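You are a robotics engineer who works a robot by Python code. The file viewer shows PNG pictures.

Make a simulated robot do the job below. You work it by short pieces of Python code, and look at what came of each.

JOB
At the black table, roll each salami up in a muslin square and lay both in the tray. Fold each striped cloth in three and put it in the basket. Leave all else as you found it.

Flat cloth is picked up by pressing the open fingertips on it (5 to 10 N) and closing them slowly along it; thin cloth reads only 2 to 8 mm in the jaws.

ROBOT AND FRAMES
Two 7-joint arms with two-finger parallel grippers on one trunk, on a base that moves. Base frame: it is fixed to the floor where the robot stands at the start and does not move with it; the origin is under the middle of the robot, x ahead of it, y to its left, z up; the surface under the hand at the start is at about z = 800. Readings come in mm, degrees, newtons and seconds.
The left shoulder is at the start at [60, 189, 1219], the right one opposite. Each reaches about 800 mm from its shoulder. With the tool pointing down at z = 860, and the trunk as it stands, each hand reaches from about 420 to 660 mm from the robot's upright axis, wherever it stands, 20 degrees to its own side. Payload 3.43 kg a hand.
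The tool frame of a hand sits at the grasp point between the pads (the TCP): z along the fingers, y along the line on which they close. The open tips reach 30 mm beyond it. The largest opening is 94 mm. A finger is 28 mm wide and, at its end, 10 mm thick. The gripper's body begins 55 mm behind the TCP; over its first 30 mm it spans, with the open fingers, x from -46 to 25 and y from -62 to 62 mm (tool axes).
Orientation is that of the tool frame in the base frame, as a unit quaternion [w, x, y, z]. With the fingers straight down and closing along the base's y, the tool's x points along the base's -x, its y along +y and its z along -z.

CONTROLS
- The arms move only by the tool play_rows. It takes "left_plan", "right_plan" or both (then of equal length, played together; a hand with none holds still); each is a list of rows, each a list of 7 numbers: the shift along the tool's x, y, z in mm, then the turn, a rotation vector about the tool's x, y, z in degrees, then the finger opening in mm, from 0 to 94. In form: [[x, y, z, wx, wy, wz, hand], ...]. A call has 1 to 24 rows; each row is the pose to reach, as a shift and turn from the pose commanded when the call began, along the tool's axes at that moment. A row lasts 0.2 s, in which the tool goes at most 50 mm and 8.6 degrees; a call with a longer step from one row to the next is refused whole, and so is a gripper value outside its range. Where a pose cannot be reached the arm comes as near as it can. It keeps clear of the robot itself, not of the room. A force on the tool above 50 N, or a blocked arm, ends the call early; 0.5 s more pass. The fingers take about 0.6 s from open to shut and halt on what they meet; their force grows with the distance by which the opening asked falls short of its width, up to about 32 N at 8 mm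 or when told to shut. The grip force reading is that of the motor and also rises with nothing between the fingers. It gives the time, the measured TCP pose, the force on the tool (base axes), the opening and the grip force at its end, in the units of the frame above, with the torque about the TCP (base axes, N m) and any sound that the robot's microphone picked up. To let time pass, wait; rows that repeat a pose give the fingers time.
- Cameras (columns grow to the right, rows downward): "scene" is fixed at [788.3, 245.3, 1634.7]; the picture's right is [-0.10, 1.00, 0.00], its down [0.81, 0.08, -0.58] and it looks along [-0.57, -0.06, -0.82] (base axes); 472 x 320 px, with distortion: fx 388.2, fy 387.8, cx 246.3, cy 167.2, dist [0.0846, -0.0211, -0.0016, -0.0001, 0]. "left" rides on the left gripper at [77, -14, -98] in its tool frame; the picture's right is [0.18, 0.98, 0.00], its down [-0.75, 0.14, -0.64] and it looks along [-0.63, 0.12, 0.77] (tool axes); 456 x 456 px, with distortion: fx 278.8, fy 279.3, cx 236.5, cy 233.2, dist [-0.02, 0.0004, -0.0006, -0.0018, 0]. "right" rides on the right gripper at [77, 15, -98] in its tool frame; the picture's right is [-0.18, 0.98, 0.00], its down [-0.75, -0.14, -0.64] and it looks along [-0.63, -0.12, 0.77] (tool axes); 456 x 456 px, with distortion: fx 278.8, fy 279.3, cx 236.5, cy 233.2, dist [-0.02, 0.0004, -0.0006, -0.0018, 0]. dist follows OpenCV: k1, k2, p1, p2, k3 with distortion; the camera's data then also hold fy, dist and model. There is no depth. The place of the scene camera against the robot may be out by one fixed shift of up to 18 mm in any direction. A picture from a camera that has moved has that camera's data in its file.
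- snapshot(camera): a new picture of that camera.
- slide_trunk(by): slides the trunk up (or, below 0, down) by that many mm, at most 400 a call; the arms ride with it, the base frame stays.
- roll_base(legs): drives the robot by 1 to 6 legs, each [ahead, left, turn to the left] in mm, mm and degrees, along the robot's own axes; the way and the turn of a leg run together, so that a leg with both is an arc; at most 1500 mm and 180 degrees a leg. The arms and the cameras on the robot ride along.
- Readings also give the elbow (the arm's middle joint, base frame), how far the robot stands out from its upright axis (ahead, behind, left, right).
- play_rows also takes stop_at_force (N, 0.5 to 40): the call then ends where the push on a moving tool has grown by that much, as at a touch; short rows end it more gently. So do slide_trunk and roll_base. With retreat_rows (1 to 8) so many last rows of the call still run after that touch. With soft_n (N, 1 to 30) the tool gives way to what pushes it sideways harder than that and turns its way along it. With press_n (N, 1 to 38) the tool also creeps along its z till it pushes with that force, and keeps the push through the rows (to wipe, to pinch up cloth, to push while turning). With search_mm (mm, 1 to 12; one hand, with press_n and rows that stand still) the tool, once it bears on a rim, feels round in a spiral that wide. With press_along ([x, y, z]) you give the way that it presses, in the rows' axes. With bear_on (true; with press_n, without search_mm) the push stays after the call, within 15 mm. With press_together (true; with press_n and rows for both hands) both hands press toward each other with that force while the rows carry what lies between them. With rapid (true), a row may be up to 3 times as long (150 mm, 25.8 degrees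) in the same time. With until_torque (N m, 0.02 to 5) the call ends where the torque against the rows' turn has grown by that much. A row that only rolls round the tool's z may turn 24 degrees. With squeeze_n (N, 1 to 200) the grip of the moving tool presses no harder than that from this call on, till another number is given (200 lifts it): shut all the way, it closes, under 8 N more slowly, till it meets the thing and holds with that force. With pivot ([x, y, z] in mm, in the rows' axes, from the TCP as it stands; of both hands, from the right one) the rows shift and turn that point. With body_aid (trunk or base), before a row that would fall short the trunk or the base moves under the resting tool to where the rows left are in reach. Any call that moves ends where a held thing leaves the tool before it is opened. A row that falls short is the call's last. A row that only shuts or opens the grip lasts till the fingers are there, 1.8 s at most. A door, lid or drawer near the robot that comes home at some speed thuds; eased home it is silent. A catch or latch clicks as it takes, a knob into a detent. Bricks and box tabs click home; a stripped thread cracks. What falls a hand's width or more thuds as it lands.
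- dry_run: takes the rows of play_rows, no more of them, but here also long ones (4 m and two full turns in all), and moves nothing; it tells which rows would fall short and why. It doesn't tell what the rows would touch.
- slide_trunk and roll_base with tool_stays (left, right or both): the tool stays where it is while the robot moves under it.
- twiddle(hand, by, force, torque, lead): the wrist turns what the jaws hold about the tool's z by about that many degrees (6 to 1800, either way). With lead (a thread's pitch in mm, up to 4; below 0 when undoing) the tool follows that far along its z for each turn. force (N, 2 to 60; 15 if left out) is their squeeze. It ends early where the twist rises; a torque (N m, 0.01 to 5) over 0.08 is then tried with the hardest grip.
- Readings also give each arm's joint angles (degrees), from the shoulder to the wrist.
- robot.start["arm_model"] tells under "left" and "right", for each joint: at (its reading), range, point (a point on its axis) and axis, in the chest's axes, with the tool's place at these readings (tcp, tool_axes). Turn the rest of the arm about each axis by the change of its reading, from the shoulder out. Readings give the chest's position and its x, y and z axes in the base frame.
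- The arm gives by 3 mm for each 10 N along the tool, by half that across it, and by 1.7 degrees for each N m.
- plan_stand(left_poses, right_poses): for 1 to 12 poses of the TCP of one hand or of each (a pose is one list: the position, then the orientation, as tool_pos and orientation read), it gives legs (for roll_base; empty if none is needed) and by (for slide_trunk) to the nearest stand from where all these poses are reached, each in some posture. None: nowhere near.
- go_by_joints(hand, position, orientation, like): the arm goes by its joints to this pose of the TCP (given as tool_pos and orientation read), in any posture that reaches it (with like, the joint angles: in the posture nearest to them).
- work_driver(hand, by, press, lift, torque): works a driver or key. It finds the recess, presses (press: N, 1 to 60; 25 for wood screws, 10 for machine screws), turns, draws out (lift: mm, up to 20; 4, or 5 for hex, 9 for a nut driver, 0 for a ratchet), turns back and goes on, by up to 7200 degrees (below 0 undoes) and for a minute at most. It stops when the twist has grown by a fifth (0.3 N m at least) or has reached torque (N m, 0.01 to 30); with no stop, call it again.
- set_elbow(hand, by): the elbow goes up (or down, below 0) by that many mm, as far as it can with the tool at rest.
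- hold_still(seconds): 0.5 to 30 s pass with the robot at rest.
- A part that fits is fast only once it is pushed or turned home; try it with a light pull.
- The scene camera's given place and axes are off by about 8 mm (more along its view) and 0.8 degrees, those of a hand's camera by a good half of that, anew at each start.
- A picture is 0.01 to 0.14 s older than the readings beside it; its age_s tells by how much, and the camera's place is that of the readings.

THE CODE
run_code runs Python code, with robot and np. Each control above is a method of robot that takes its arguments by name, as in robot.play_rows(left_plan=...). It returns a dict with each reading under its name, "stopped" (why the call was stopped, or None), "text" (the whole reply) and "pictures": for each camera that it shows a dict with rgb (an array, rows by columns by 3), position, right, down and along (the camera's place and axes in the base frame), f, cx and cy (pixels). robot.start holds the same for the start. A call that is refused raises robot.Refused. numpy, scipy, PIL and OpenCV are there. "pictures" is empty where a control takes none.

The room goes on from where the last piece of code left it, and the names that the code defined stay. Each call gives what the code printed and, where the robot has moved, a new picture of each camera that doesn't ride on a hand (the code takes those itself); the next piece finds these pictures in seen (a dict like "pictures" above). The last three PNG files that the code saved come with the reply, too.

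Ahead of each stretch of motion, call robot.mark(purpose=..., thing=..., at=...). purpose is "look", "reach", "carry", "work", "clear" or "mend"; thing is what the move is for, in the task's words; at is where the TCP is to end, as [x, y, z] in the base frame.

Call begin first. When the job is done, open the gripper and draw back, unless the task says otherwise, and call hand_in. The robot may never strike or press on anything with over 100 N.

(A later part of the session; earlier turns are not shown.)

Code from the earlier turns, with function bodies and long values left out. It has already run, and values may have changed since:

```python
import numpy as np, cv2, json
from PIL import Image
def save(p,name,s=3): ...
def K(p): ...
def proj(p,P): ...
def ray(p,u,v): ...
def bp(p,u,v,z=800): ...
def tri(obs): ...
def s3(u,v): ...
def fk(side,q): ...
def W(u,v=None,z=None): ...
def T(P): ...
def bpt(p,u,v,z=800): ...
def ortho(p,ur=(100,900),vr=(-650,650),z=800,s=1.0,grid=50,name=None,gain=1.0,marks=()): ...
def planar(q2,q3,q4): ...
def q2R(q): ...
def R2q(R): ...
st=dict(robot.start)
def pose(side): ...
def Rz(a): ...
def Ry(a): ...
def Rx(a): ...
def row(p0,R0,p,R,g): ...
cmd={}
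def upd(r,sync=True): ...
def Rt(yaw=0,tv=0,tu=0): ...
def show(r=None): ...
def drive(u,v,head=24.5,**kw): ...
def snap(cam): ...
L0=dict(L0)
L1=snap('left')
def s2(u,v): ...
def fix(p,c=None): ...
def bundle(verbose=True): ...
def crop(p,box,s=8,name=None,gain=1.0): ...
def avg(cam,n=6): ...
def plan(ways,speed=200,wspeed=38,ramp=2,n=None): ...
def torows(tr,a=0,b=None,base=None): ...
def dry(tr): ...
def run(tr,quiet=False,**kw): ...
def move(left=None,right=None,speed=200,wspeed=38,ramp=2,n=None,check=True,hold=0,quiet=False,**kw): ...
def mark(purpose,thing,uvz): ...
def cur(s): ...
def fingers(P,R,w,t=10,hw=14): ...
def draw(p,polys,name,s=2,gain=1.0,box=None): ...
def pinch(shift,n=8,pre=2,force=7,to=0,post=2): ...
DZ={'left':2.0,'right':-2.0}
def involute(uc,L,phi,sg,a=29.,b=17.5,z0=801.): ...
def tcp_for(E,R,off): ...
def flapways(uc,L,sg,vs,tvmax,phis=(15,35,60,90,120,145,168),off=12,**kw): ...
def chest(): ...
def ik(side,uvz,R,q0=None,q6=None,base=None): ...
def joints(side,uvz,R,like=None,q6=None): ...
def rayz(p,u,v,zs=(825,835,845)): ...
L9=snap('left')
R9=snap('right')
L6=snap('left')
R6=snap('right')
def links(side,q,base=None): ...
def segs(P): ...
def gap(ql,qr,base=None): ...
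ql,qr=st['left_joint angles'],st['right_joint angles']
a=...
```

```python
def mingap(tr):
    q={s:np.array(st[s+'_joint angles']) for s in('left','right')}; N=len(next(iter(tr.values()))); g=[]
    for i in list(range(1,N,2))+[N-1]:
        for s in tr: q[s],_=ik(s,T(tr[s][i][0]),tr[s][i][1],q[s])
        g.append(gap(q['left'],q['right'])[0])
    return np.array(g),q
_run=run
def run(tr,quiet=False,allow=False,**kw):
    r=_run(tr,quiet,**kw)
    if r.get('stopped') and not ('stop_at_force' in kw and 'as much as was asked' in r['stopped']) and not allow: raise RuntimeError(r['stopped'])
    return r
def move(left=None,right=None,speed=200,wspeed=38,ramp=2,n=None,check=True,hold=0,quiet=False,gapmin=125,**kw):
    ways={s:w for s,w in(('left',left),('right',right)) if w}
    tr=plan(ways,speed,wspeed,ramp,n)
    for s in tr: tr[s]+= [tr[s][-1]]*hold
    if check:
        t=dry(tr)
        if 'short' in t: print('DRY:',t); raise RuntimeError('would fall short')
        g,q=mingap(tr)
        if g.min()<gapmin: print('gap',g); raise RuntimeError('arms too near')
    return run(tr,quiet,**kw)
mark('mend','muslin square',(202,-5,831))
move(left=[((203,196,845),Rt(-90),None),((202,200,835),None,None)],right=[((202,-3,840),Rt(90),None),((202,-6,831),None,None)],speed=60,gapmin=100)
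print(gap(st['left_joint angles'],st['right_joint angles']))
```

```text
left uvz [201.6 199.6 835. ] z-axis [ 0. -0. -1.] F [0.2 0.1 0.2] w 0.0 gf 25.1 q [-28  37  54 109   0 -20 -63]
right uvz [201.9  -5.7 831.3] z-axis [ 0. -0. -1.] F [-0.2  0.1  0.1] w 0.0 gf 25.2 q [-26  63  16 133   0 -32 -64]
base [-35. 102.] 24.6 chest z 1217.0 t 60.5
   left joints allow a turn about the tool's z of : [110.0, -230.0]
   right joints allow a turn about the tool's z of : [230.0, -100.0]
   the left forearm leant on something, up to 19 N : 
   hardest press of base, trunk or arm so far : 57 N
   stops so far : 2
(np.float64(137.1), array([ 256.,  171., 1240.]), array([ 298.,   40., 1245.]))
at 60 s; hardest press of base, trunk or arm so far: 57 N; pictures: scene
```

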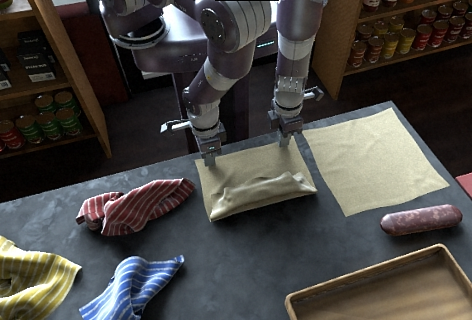

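```python
move(left=[(None,None,28)],right=[(None,None,28)],n=1,check=False,quiet=True)
mark('reach','muslin square',(214,-6,828))
r=pinch({'left':(12,0,0),'right':(12,0,0)},n=7,pre=4)
L6=snap('left');R6=snap('right');save(L6,'l.png',2);save(R6,'r.png',2)
```

```text
left uvz [213.6 199.8 832.4] z-axis [ 0.  0. -1.] F [-1.5 -0.6  9.1] w 1.9 gf 14.2 q [-26  38  53 107   0 -18 -65]
right uvz [213.   -5.9 828.9] z-axis [-0.  0. -1.] F [-0.9  0.7  3.4] w 1.9 gf 16.8 q [-24  63  15 131   0 -30 -65]
base [-35. 102.] 24.6 chest z 1217.2 t 64.1
   left_mean force : [-0.66, -1.08, 6.56]
   right_mean force : [-1.79, 0.34, 6.48]
   left joints allow a turn about the tool's z of : [100.0, -230.0]
   right joints allow a turn about the tool's z of : [230.0, -100.0]
   hardest press of base, trunk or arm so far : 57 N
   stops so far : 2
at 64 s; hardest press of base, trunk or arm so far: 57 N; pictures: scene, l.png, r.png
```

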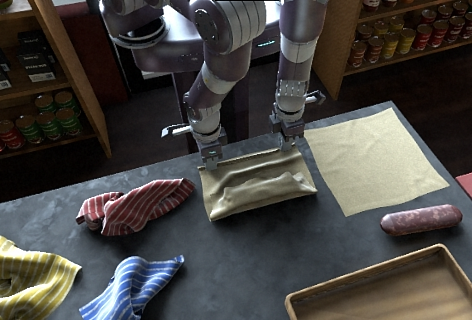

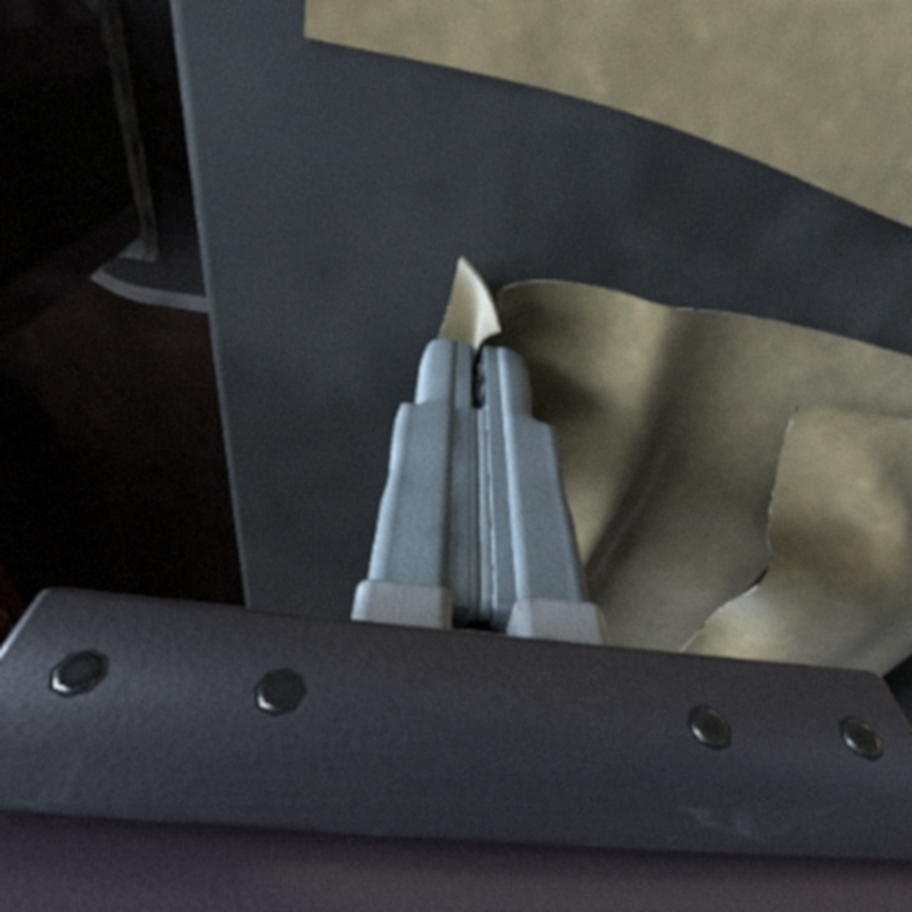

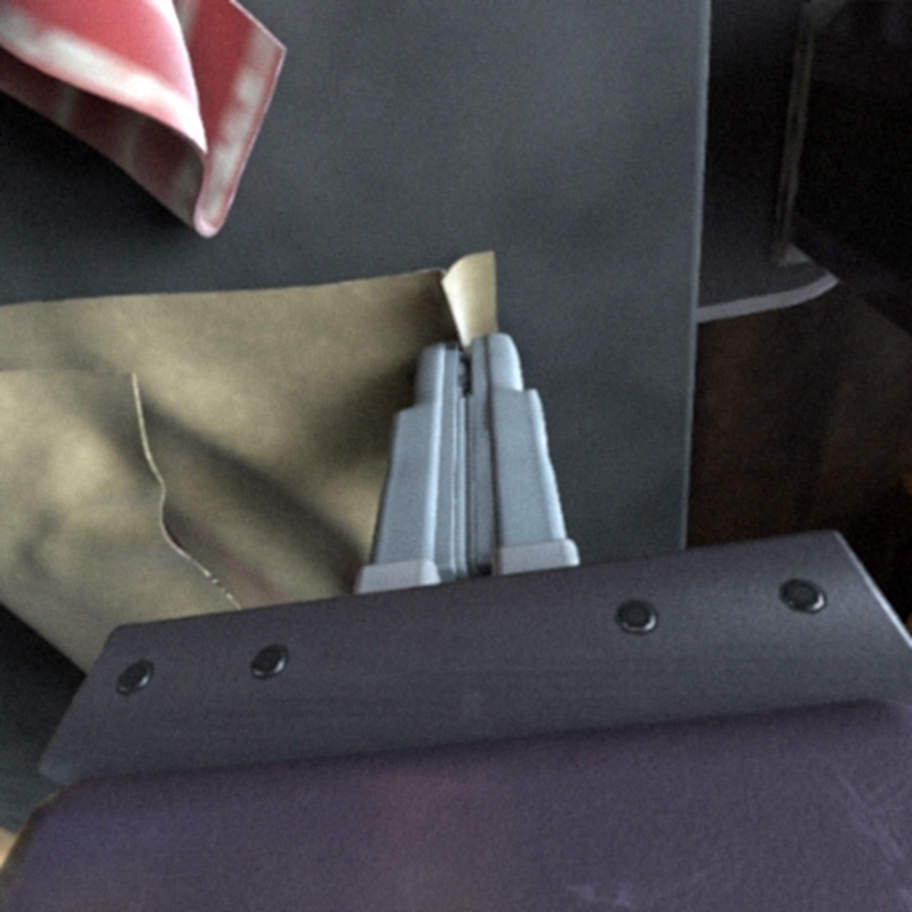

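```python
ways={}
for s,v in(('left',201.),('right',-7.)):
    w=[]
    for phi in(10,30,55,85,115,145,175,195):
        L_=137 if phi<100 else 139
        u,z=involute(348,L_,phi,-1,a=30,b=18.5,z0=800.5)
        w.append(((u,v,z+30+DZ[s]),None,None))
    ways[s]=w
for w in ways['left']: print(np.round(w[0]))
mark('work','muslin square',ways['right'][-1][0])
r=move(**ways,speed=100)
L7=snap('left');R7=snap('right');S7=avg('scene',2);save(L7,'l.png',2);save(R7,'r.png',2);crop(S7,(170,110,370,280),5,'a.png',1.2)
```

```text
[213. 201. 856.]
[227. 201. 895.]
[260. 201. 931.]
[309. 201. 949.]
[359. 201. 942.]
[395. 201. 912.]
[409. 201. 875.]
[408. 201. 855.]
left uvz [407.7 201.  852.3] z-axis [ 0. -0. -1.] F [-0.2 -1.8  0.8] w 1.6 gf 14.5 q [-14  50  30  84   0  15 -77]
right uvz [407.9  -6.3 849.1] z-axis [ 0. -0. -1.] F [-0.3  1.8  0.1] w 1.9 gf 16.4 q [-12  63   5 102  -1  10 -76]
base [-35. 102.] 24.6 chest z 1217.5 t 68.6
   left joints allow a turn about the tool's z of : [90.0, -250.0]
   right joints allow a turn about the tool's z of : [250.0, -90.0]
   hardest press of base, trunk or arm so far : 57 N
   stops so far : 2
at 69 s; hardest press of base, trunk or arm so far: 57 N; pictures: scene, l.png, r.png, a.png
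```

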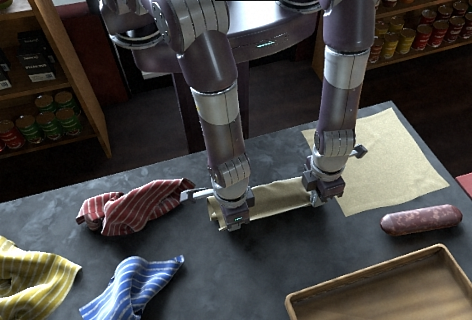

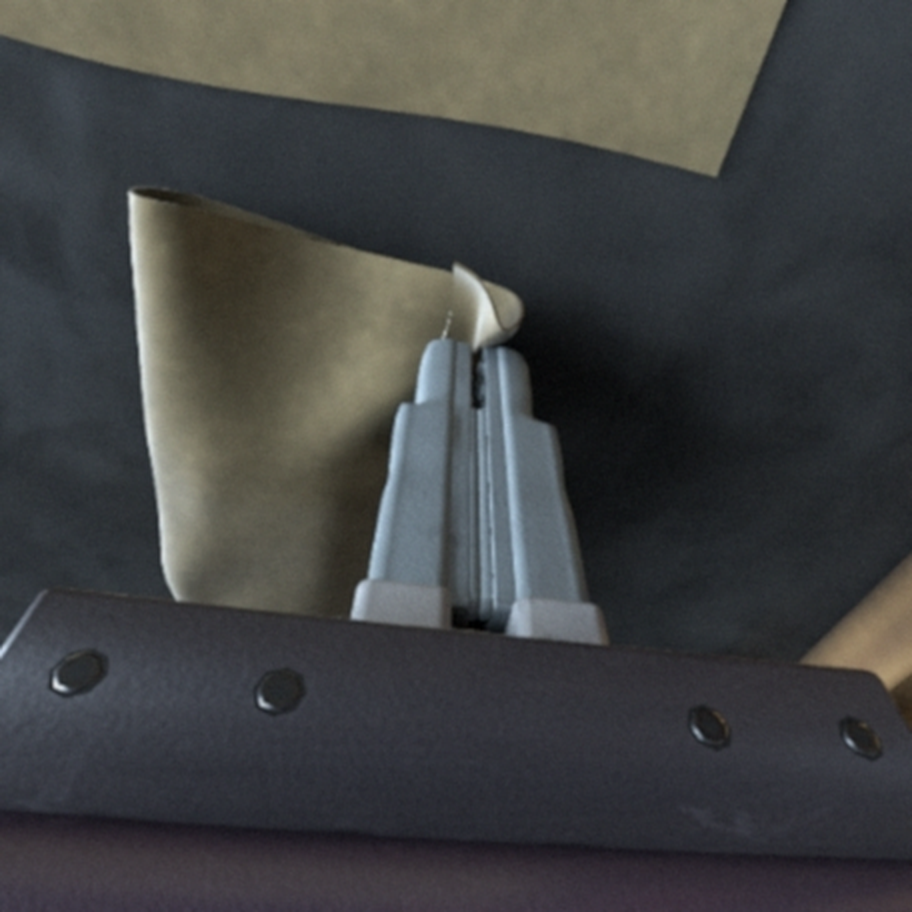

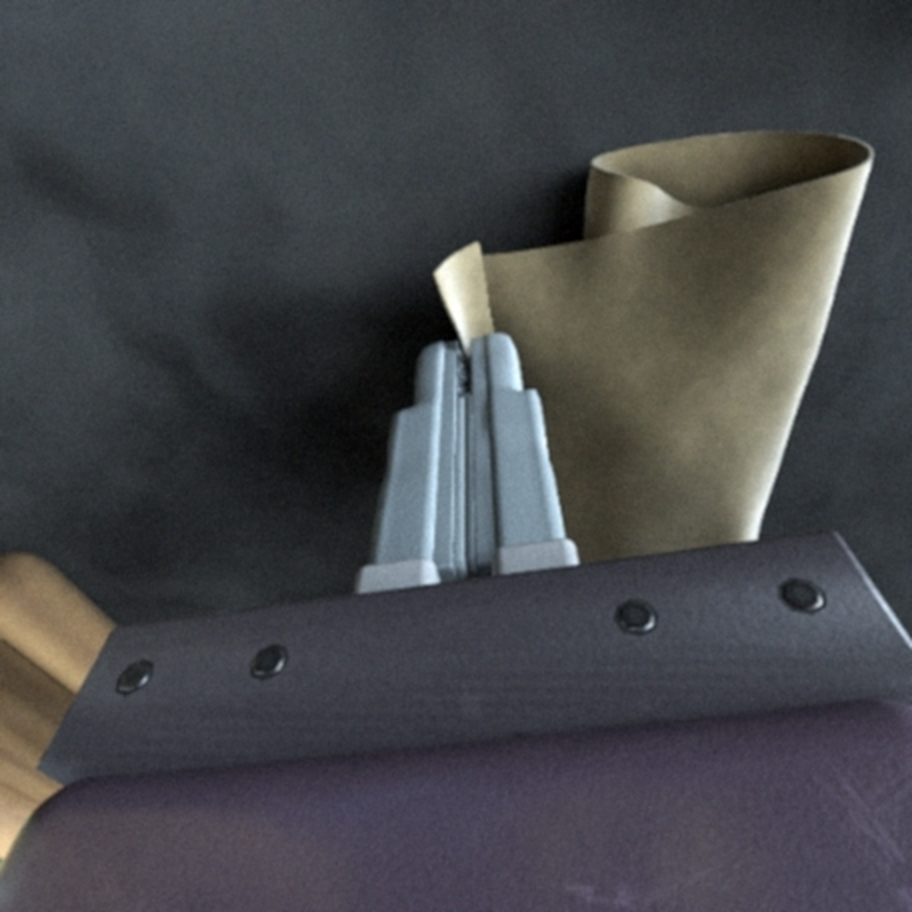

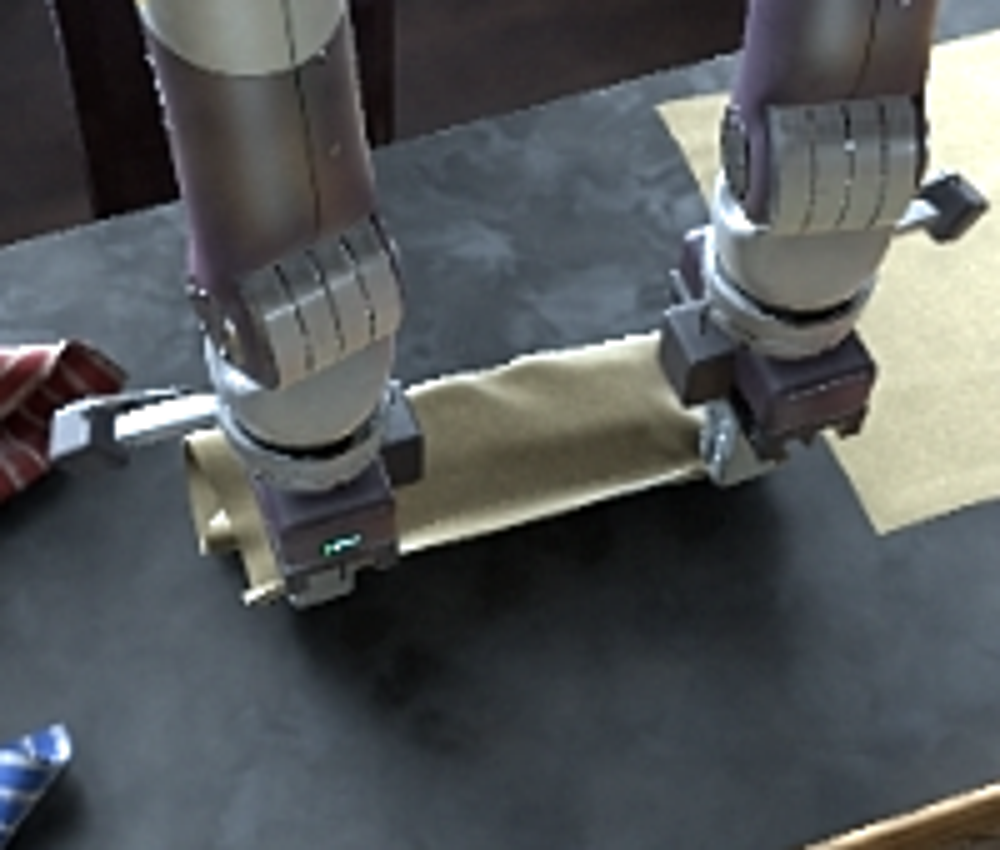

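```python
r=move(left=[((412,200.5,843),None,None),((411,200,837),None,None)],right=[((412,-6.5,839),None,None),((411,-6,833),None,None)],speed=30,ramp=1,check=False)
L7=snap('left');R7=snap('right')
mark('clear','muslin square',(470,-6,870))
move(left=[((425,200,836.5),None,30),((455,200,835.5),None,30),((468,200,842),None,30),((470,200,880),None,30)],right=[((425,-6,832.5),None,30),((455,-6,831.5),None,30),((468,-6,838),None,30),((470,-6,876),None,30)],speed=45,ramp=1)
L8=snap('left');R8=snap('right');S7=avg('scene',2);save(L8,'l.png',2);save(R8,'r.png',2);crop(S7,(170,110,370,280),5,'a.png',1.2)
```

```text
left uvz [411.2 199.6 834.4] z-axis [ 0. -0. -1.] F [-0.6 -0.7  1.6] w 1.6 gf 14.6 q [-14  54  30  81   0  15 -77]
right uvz [411.6  -5.3 831.3] z-axis [ 0. -0. -1.] F [-0.2  1.   1.1] w 1.9 gf 16.7 q [-12  67   5  98  -1  10 -76]
base [-35. 102.] 24.6 chest z 1217.5 t 70.0
   left joints allow a turn about the tool's z of : [90.0, -250.0]
   right joints allow a turn about the tool's z of : [250.0, -90.0]
   hardest press of base, trunk or arm so far : 57 N
   stops so far : 2
left uvz [470.4 200.  877.1] z-axis [ 0. -0. -1.] F [-0.1  0.   0.4] w 29.8 gf 0.1 q [-12  55  23  74   0  28 -79]
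right uvz [470.8  -5.8 874.8] z-axis [ 0.  0. -1.] F [ 0.1 -0.   0.3] w 29.8 gf 0.1 q [-10  66   0  90   0  24 -79]
base [-35. 102.] 24.6 chest z 1217.4 t 72.9
   left joints allow a turn about the tool's z of : [90.0, -250.0]
   right joints allow a turn about the tool's z of : [250.0, -90.0]
   hardest press of base, trunk or arm so far : 57 N
   stops so far : 2
at 73 s; hardest press of base, trunk or arm so far: 57 N; pictures: scene, l.png, r.png, a.png
```

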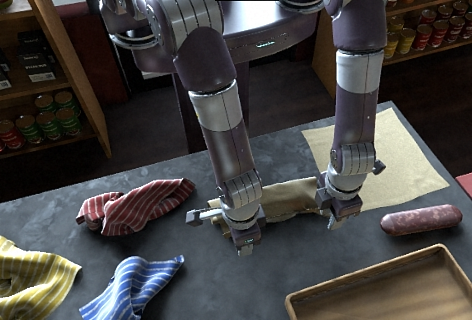

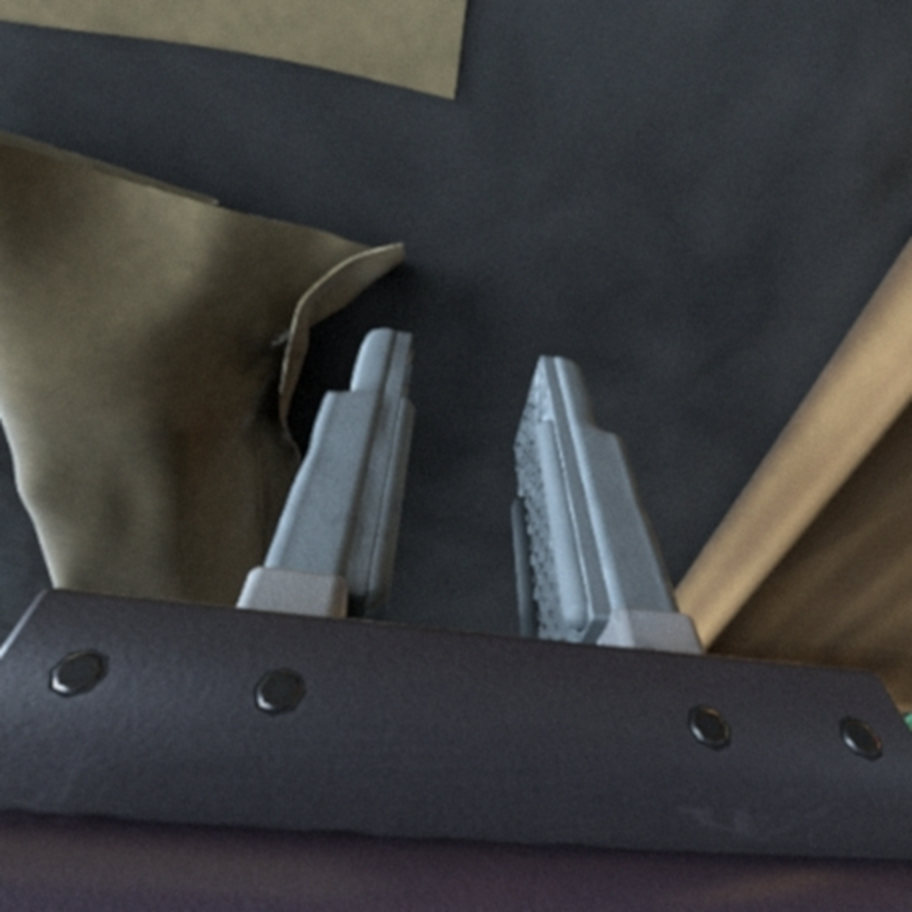

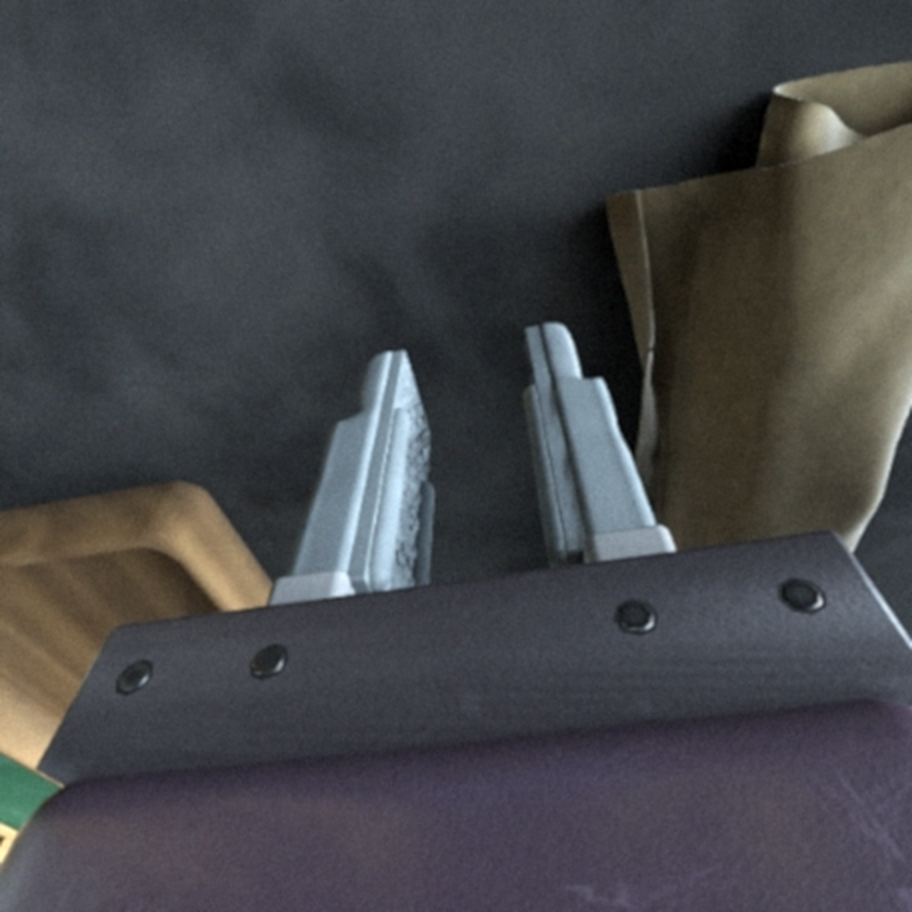

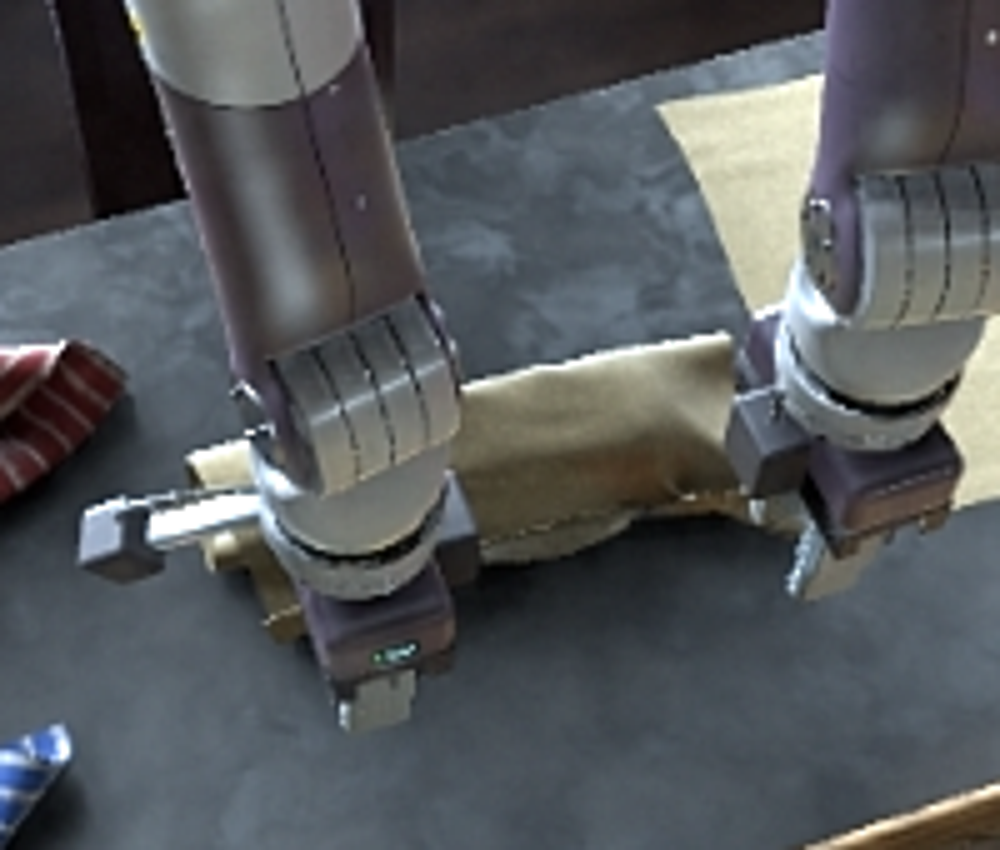

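```python
print('column',[np.round(bpt(fix(R6),*s2(768,245),z)) for z in(200,300,400)],[np.round(bpt(fix(L6),*s2(155,258),z)) for z in(200,300,400)])
print('base edge',[np.round(bpt(fix(R6),*s2(700,315),z)) for z in(200,300,400)],[np.round(bpt(fix(L6),*s2(200,303),z)) for z in(200,300,400)])
def sync():
    for s in('left','right'): cmd[s]=pose(s)
sync()
mark('reach','rolled salami',(352,87,915))
move(left=[((470,260,915),None,50),((440,400,960),Rt(-84),76)],right=[((440,25,905),None,60),((352,87,915),Rt(90),88)],speed=200)
R8=snap('right');L8=snap('left');S7=avg('scene',2);save(R8,'r.png',2);crop(S7,(170,110,370,280),5,'a.png',1.2)
ortho(fix(R8),(270,450),(-70,260),z=815,s=3.5,gain=1.3,grid=20,name='o1.png');
```

```text
column [array([-132.,  221.,  200.]), array([-87., 179., 300.]), array([-41., 138., 400.])] [array([-159.,  -48.,  200.]), array([-110.,   -4.,  300.]), array([-61.,  41., 400.])]
base edge [array([-51., 303., 200.]), array([-17., 250., 300.]), array([ 18., 197., 400.])] [array([-109., -101.,  200.]), array([-67., -49., 300.]), array([-24.,   3., 400.])]
left uvz [439.8 399.7 961.4] z-axis [ 0.01  0.01 -1.  ] F [-0.1  0.1  0.4] w 76.6 gf 0.1 q [ 14  39  24  86  -1  30 -98]
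right uvz [351.6  87.9 914.9] z-axis [ 0. -0. -1.] F [-0.3 -0.1  0.2] w 89.0 gf 0.1 q [-28  50   7 111  -2  12 -59]
base [-35. 102.] 24.7 chest z 1217.4 t 75.7
   left joints allow a turn about the tool's z of : [70.0, -270.0]
   right joints allow a turn about the tool's z of : [230.0, -110.0]
   hardest press of base, trunk or arm so far : 57 N
   stops so far : 2
at 76 s; hardest press of base, trunk or arm so far: 57 N; pictures: scene, r.png, a.png, o1.png
```

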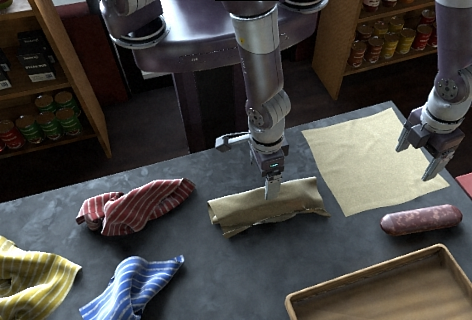

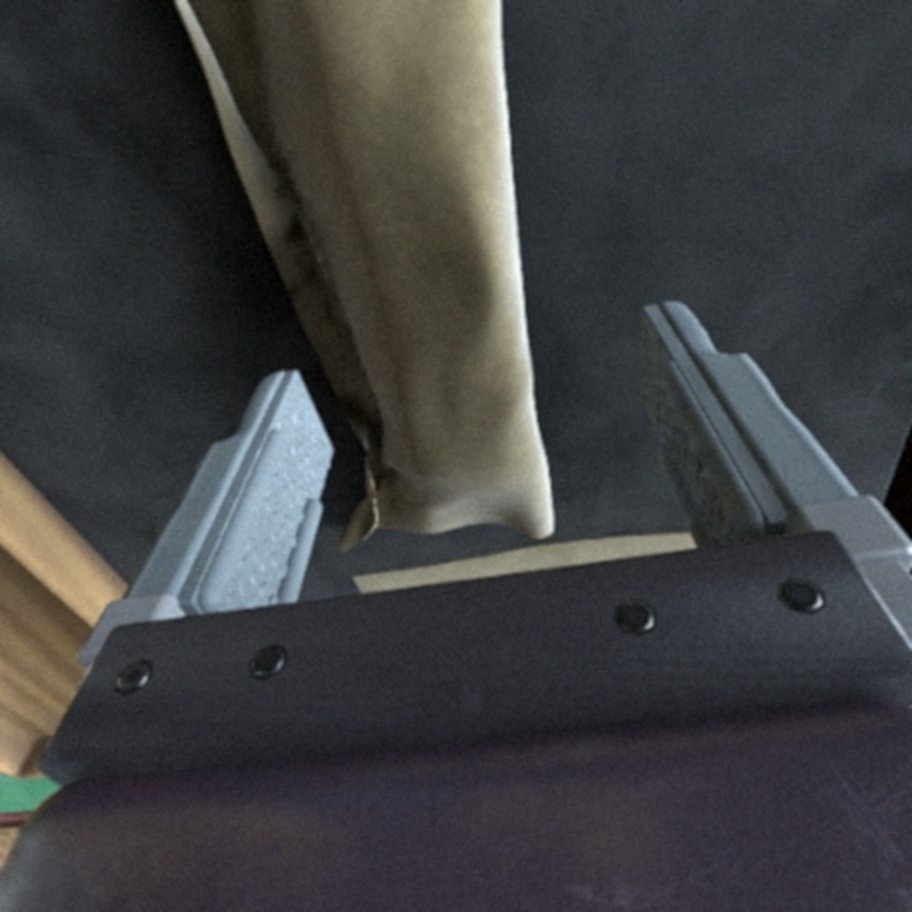

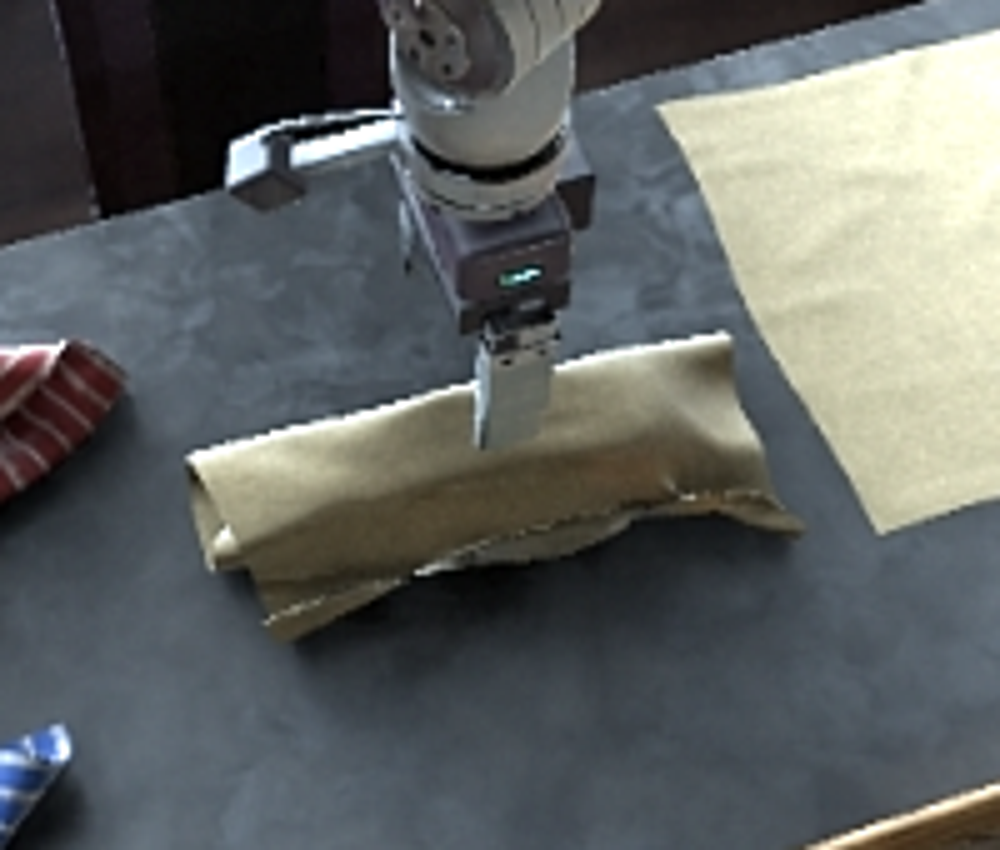

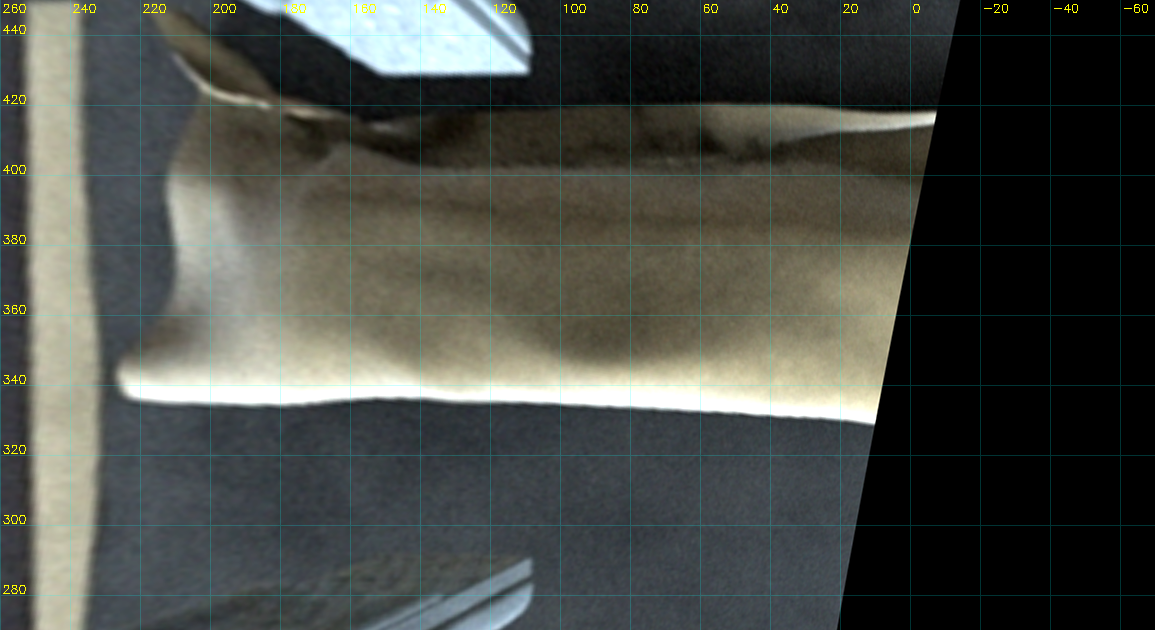

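```python
mark('reach','rolled salami',(368,86,837))
move(right=[((368,86,870),Rt(88.5),82)],speed=150,quiet=True)
r=move(right=[((368,86,837),None,82)],speed=60,ramp=0,stop_at_force=4)
if not r['stopped']:
    r=move(right=[(None,None,0)],n=1,hold=1,squeeze_n=16,check=False)
    mark('carry','rolled salami',(400,110,920))
    move(right=[((371,88,865),None,None),((400,110,920),Rt(90),None)],speed=120)
R8=snap('right');L8=snap('left');S7=avg('scene',2);save(R8,'r.png',2);save(L8,'l.png',2);crop(S7,(170,110,370,280),5,'a.png',1.4)
```

```text
left uvz [439.9 399.6 961.3] z-axis [ 0.01  0.01 -1.  ] F [-0.  -0.1  0.2] w 76.6 gf 0.0 q [ 14  39  24  86  -1  30 -98]
right uvz [367.5  86.3 836. ] z-axis [-0.  0. -1.] F [-0.1 -0.1  0.3] w 81.8 gf 0.1 q [-27  63   9  99   0   8 -62]
base [-35. 102.] 24.6 chest z 1217.4 t 78.7
   right joints allow a turn about the tool's z of : [230.0, -110.0]
   hardest press of base, trunk or arm so far : 57 N
   stops so far : 2
left uvz [439.8 399.5 961.2] z-axis [ 0.01  0.01 -1.  ] F [0.  0.1 0.2] w 76.6 gf 0.0 q [ 14  39  24  86  -1  30 -98]
right uvz [367.2  86.2 836.6] z-axis [ 0.  0. -1.] F [0.5 0.3 0.5] w 56.4 gf 16.4 q [-27  63   9 100   0   8 -61]
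base [-35. 102.] 24.6 chest z 1217.3 t 80.5
   left_mean force : [-0.14, 0.02, 0.26]
   right_mean force : [-0.01, 0.02, 0.55]
   right joints allow a turn about the tool's z of : [230.0, -110.0]
   hardest press of base, trunk or arm so far : 57 N
   stops so far : 2
left uvz [439.8 399.5 961.3] z-axis [ 0.01  0.01 -1.  ] F [0.  0.  0.3] w 76.6 gf 0.1 q [ 14  39  24  86  -1  30 -98]
right uvz [399.8 110.2 920. ] z-axis [ 0.   -0.01 -1.  ] F [ 0.2 -0.1 -2.4] w 56.4 gf 16.2 q [-28  54   4  99  -1  22 -61]
base [-35. 102.] 24.6 chest z 1217.3 t 82.1
   right joints allow a turn about the tool's z of : [230.0, -110.0]
   hardest press of base, trunk or arm so far : 57 N
   stops so far : 2
at 83 s; hardest press of base, trunk or arm so far: 57 N; pictures: scene, r.png, l.png, a.png
```

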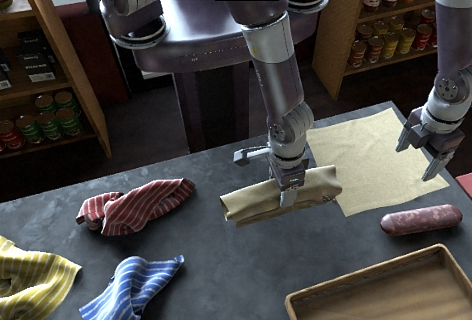

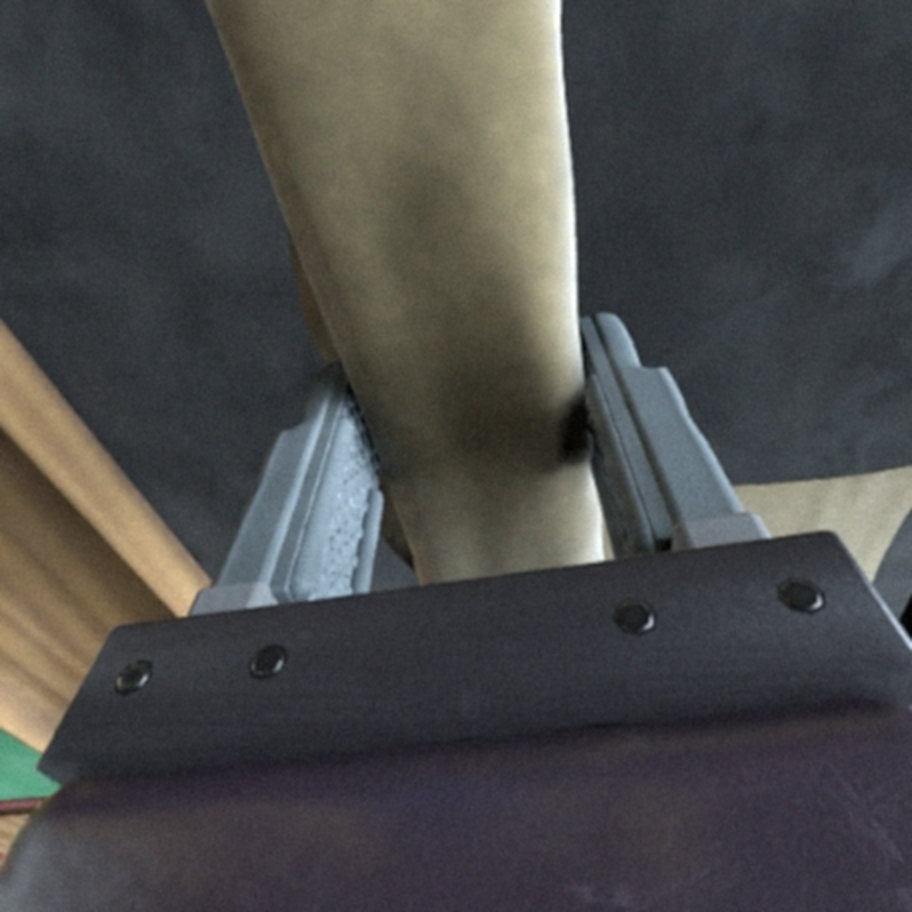

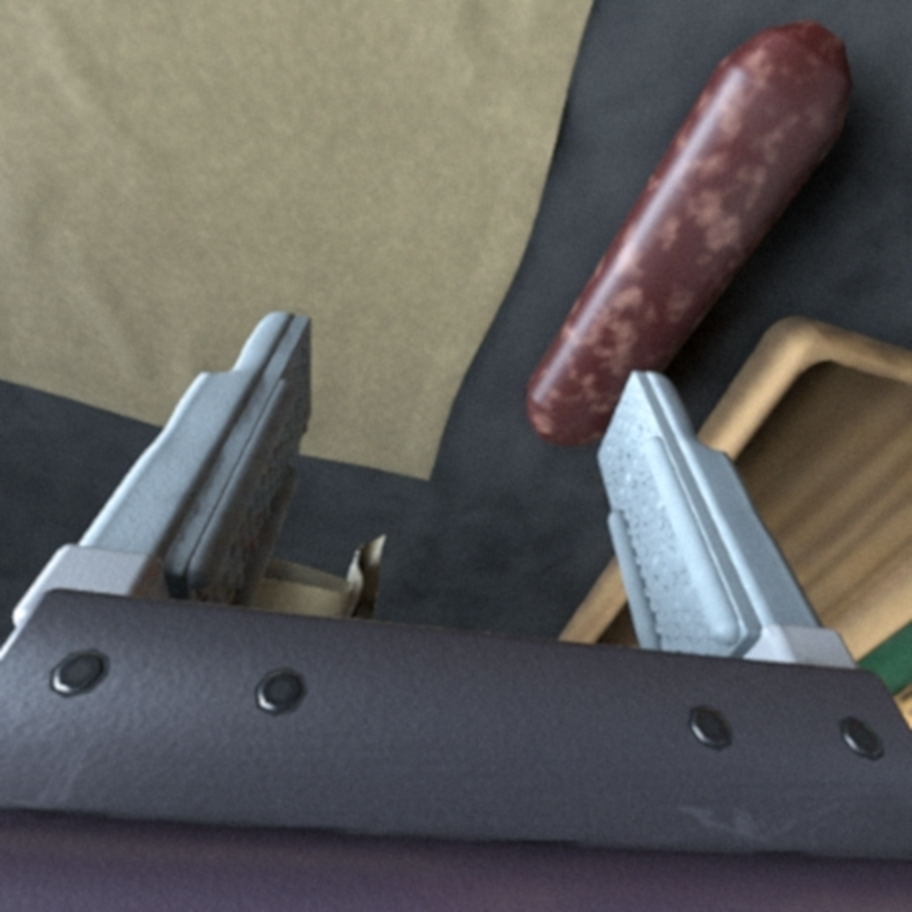

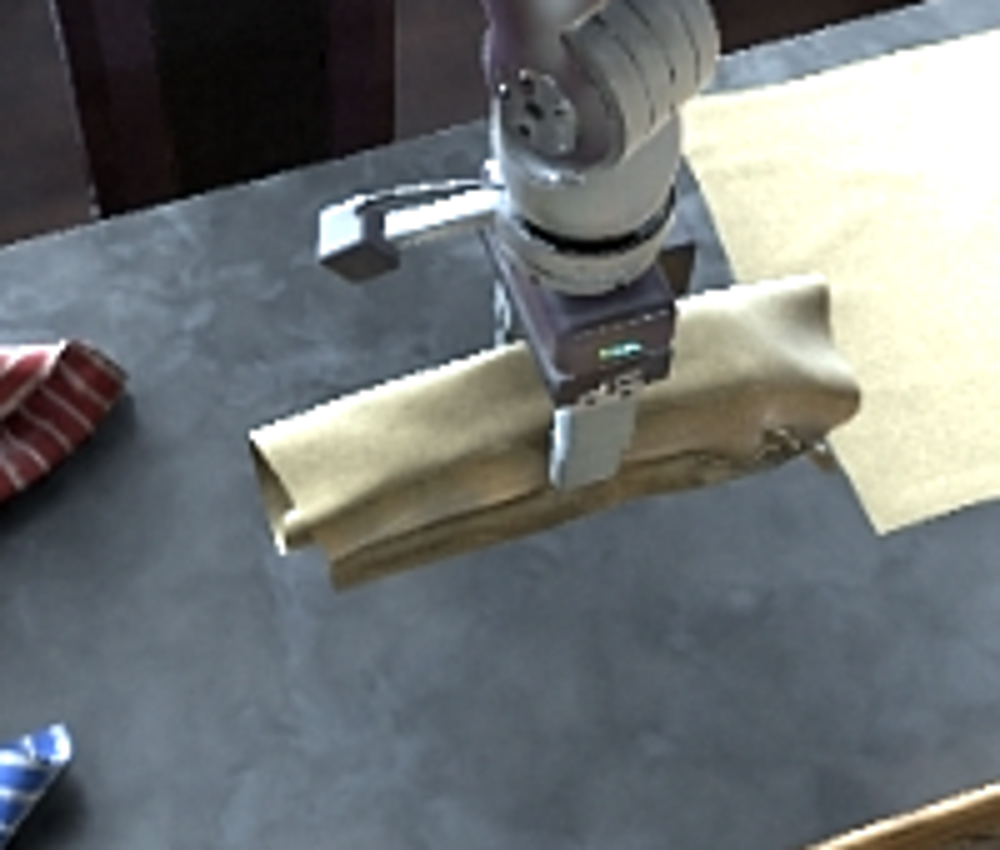

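```python
for q in((760,434),(900,408),(820,530),(900,515)): print(q,rayz(L0,*s2(*q),(780,800,850,900,950)))
print('red top edge',rayz(L0,*s2(800,350),(760,780,800)), rayz(L1,*s2(500,612),(760,780,800)))
ortho(fix(L8),(380,860),(180,560),z=818,s=2,gain=1.3,grid=20,name='o1.png');
```

```text
(760, 434) [[510.7, 642.5], [493.5, 633.7], [450.5, 611.7], [407.4, 589.6], [364.4, 567.6]]
(900, 408) [[510.2, 744.4], [493.1, 729.8], [450.1, 693.1], [407.1, 656.4], [364.2, 619.8]]
(820, 530) [[635.5, 704.6], [611.1, 692.2], [550.2, 661.2], [489.2, 630.3], [428.3, 599.4]]
(900, 515) [[632.5, 771.6], [608.3, 755.4], [547.8, 714.8], [487.3, 674.3], [426.8, 633.7]]
red top edge [[454.9, 674.2], [441.7, 664.1], [428.4, 654.1]] [[450.6, 754.5], [423.7, 747.9], [396.8, 741.3]]
at 83 s; hardest press of base, trunk or arm so far: 57 N; pictures: o1.png
```

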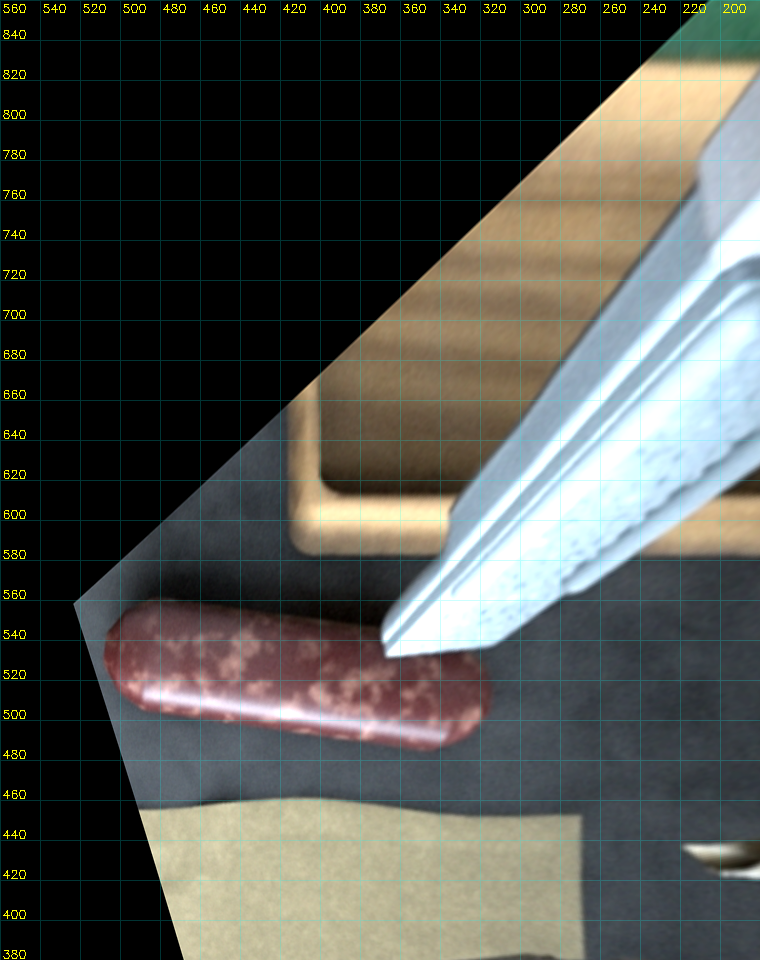

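```python
mark('carry','rolled salami',(690,226,890))
r=drive(130,192); sync()
ways={'right':[((660,224,905),Rt(90,-5),None),((688,226,890),Rt(90,-8),None)]}
move(**ways,speed=150)
R8=snap('right');L8=snap('left');S7=avg('scene',2);save(R8,'r.png',2);save(L8,'l.png',2)
ortho(fix(L8),(500,860),(0,460),z=808,s=2,gain=1.3,grid=20,name='o1.png');
```

```text
left uvz [606.9 488.5 960.5] z-axis [ 0.  0. -1.] F [-0.2 -0.4  0.4] w 76.6 gf 0.0 q [ 14  39  24  86   0  30 -98]
right uvz [566.5 198.8 919.1] z-axis [ 0.   -0.01 -1.  ] F [ 0.1 -0.1 -2.2] w 56.4 gf 16.3 q [-28  54   4  99  -1  22 -61]
base [138. 187.] 24.9 chest z 1217.2 t 89.6
   hardest press of base, trunk or arm so far : 57 N
   stops so far : 2
left uvz [605.9 488.1 960.9] z-axis [ 0.  0. -1.] F [-0.4  0.1  0.5] w 76.6 gf 0.0 q [ 14  39  24  86   0  30 -98]
right uvz [687.6 226.3 890.7] z-axis [ 0.14  0.   -0.99] F [-0.5  0.2 -2.4] w 56.4 gf 16.6 q [-26  74  -3  70  -7  32 -58]
base [138. 187.] 24.9 chest z 1217.4 t 91.7
   right joints allow a turn about the tool's z of : [230.0, -110.0]
   hardest press of base, trunk or arm so far : 57 N
   stops so far : 2
at 92 s; hardest press of base, trunk or arm so far: 57 N; pictures: scene, r.png, l.png, o1.png
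```

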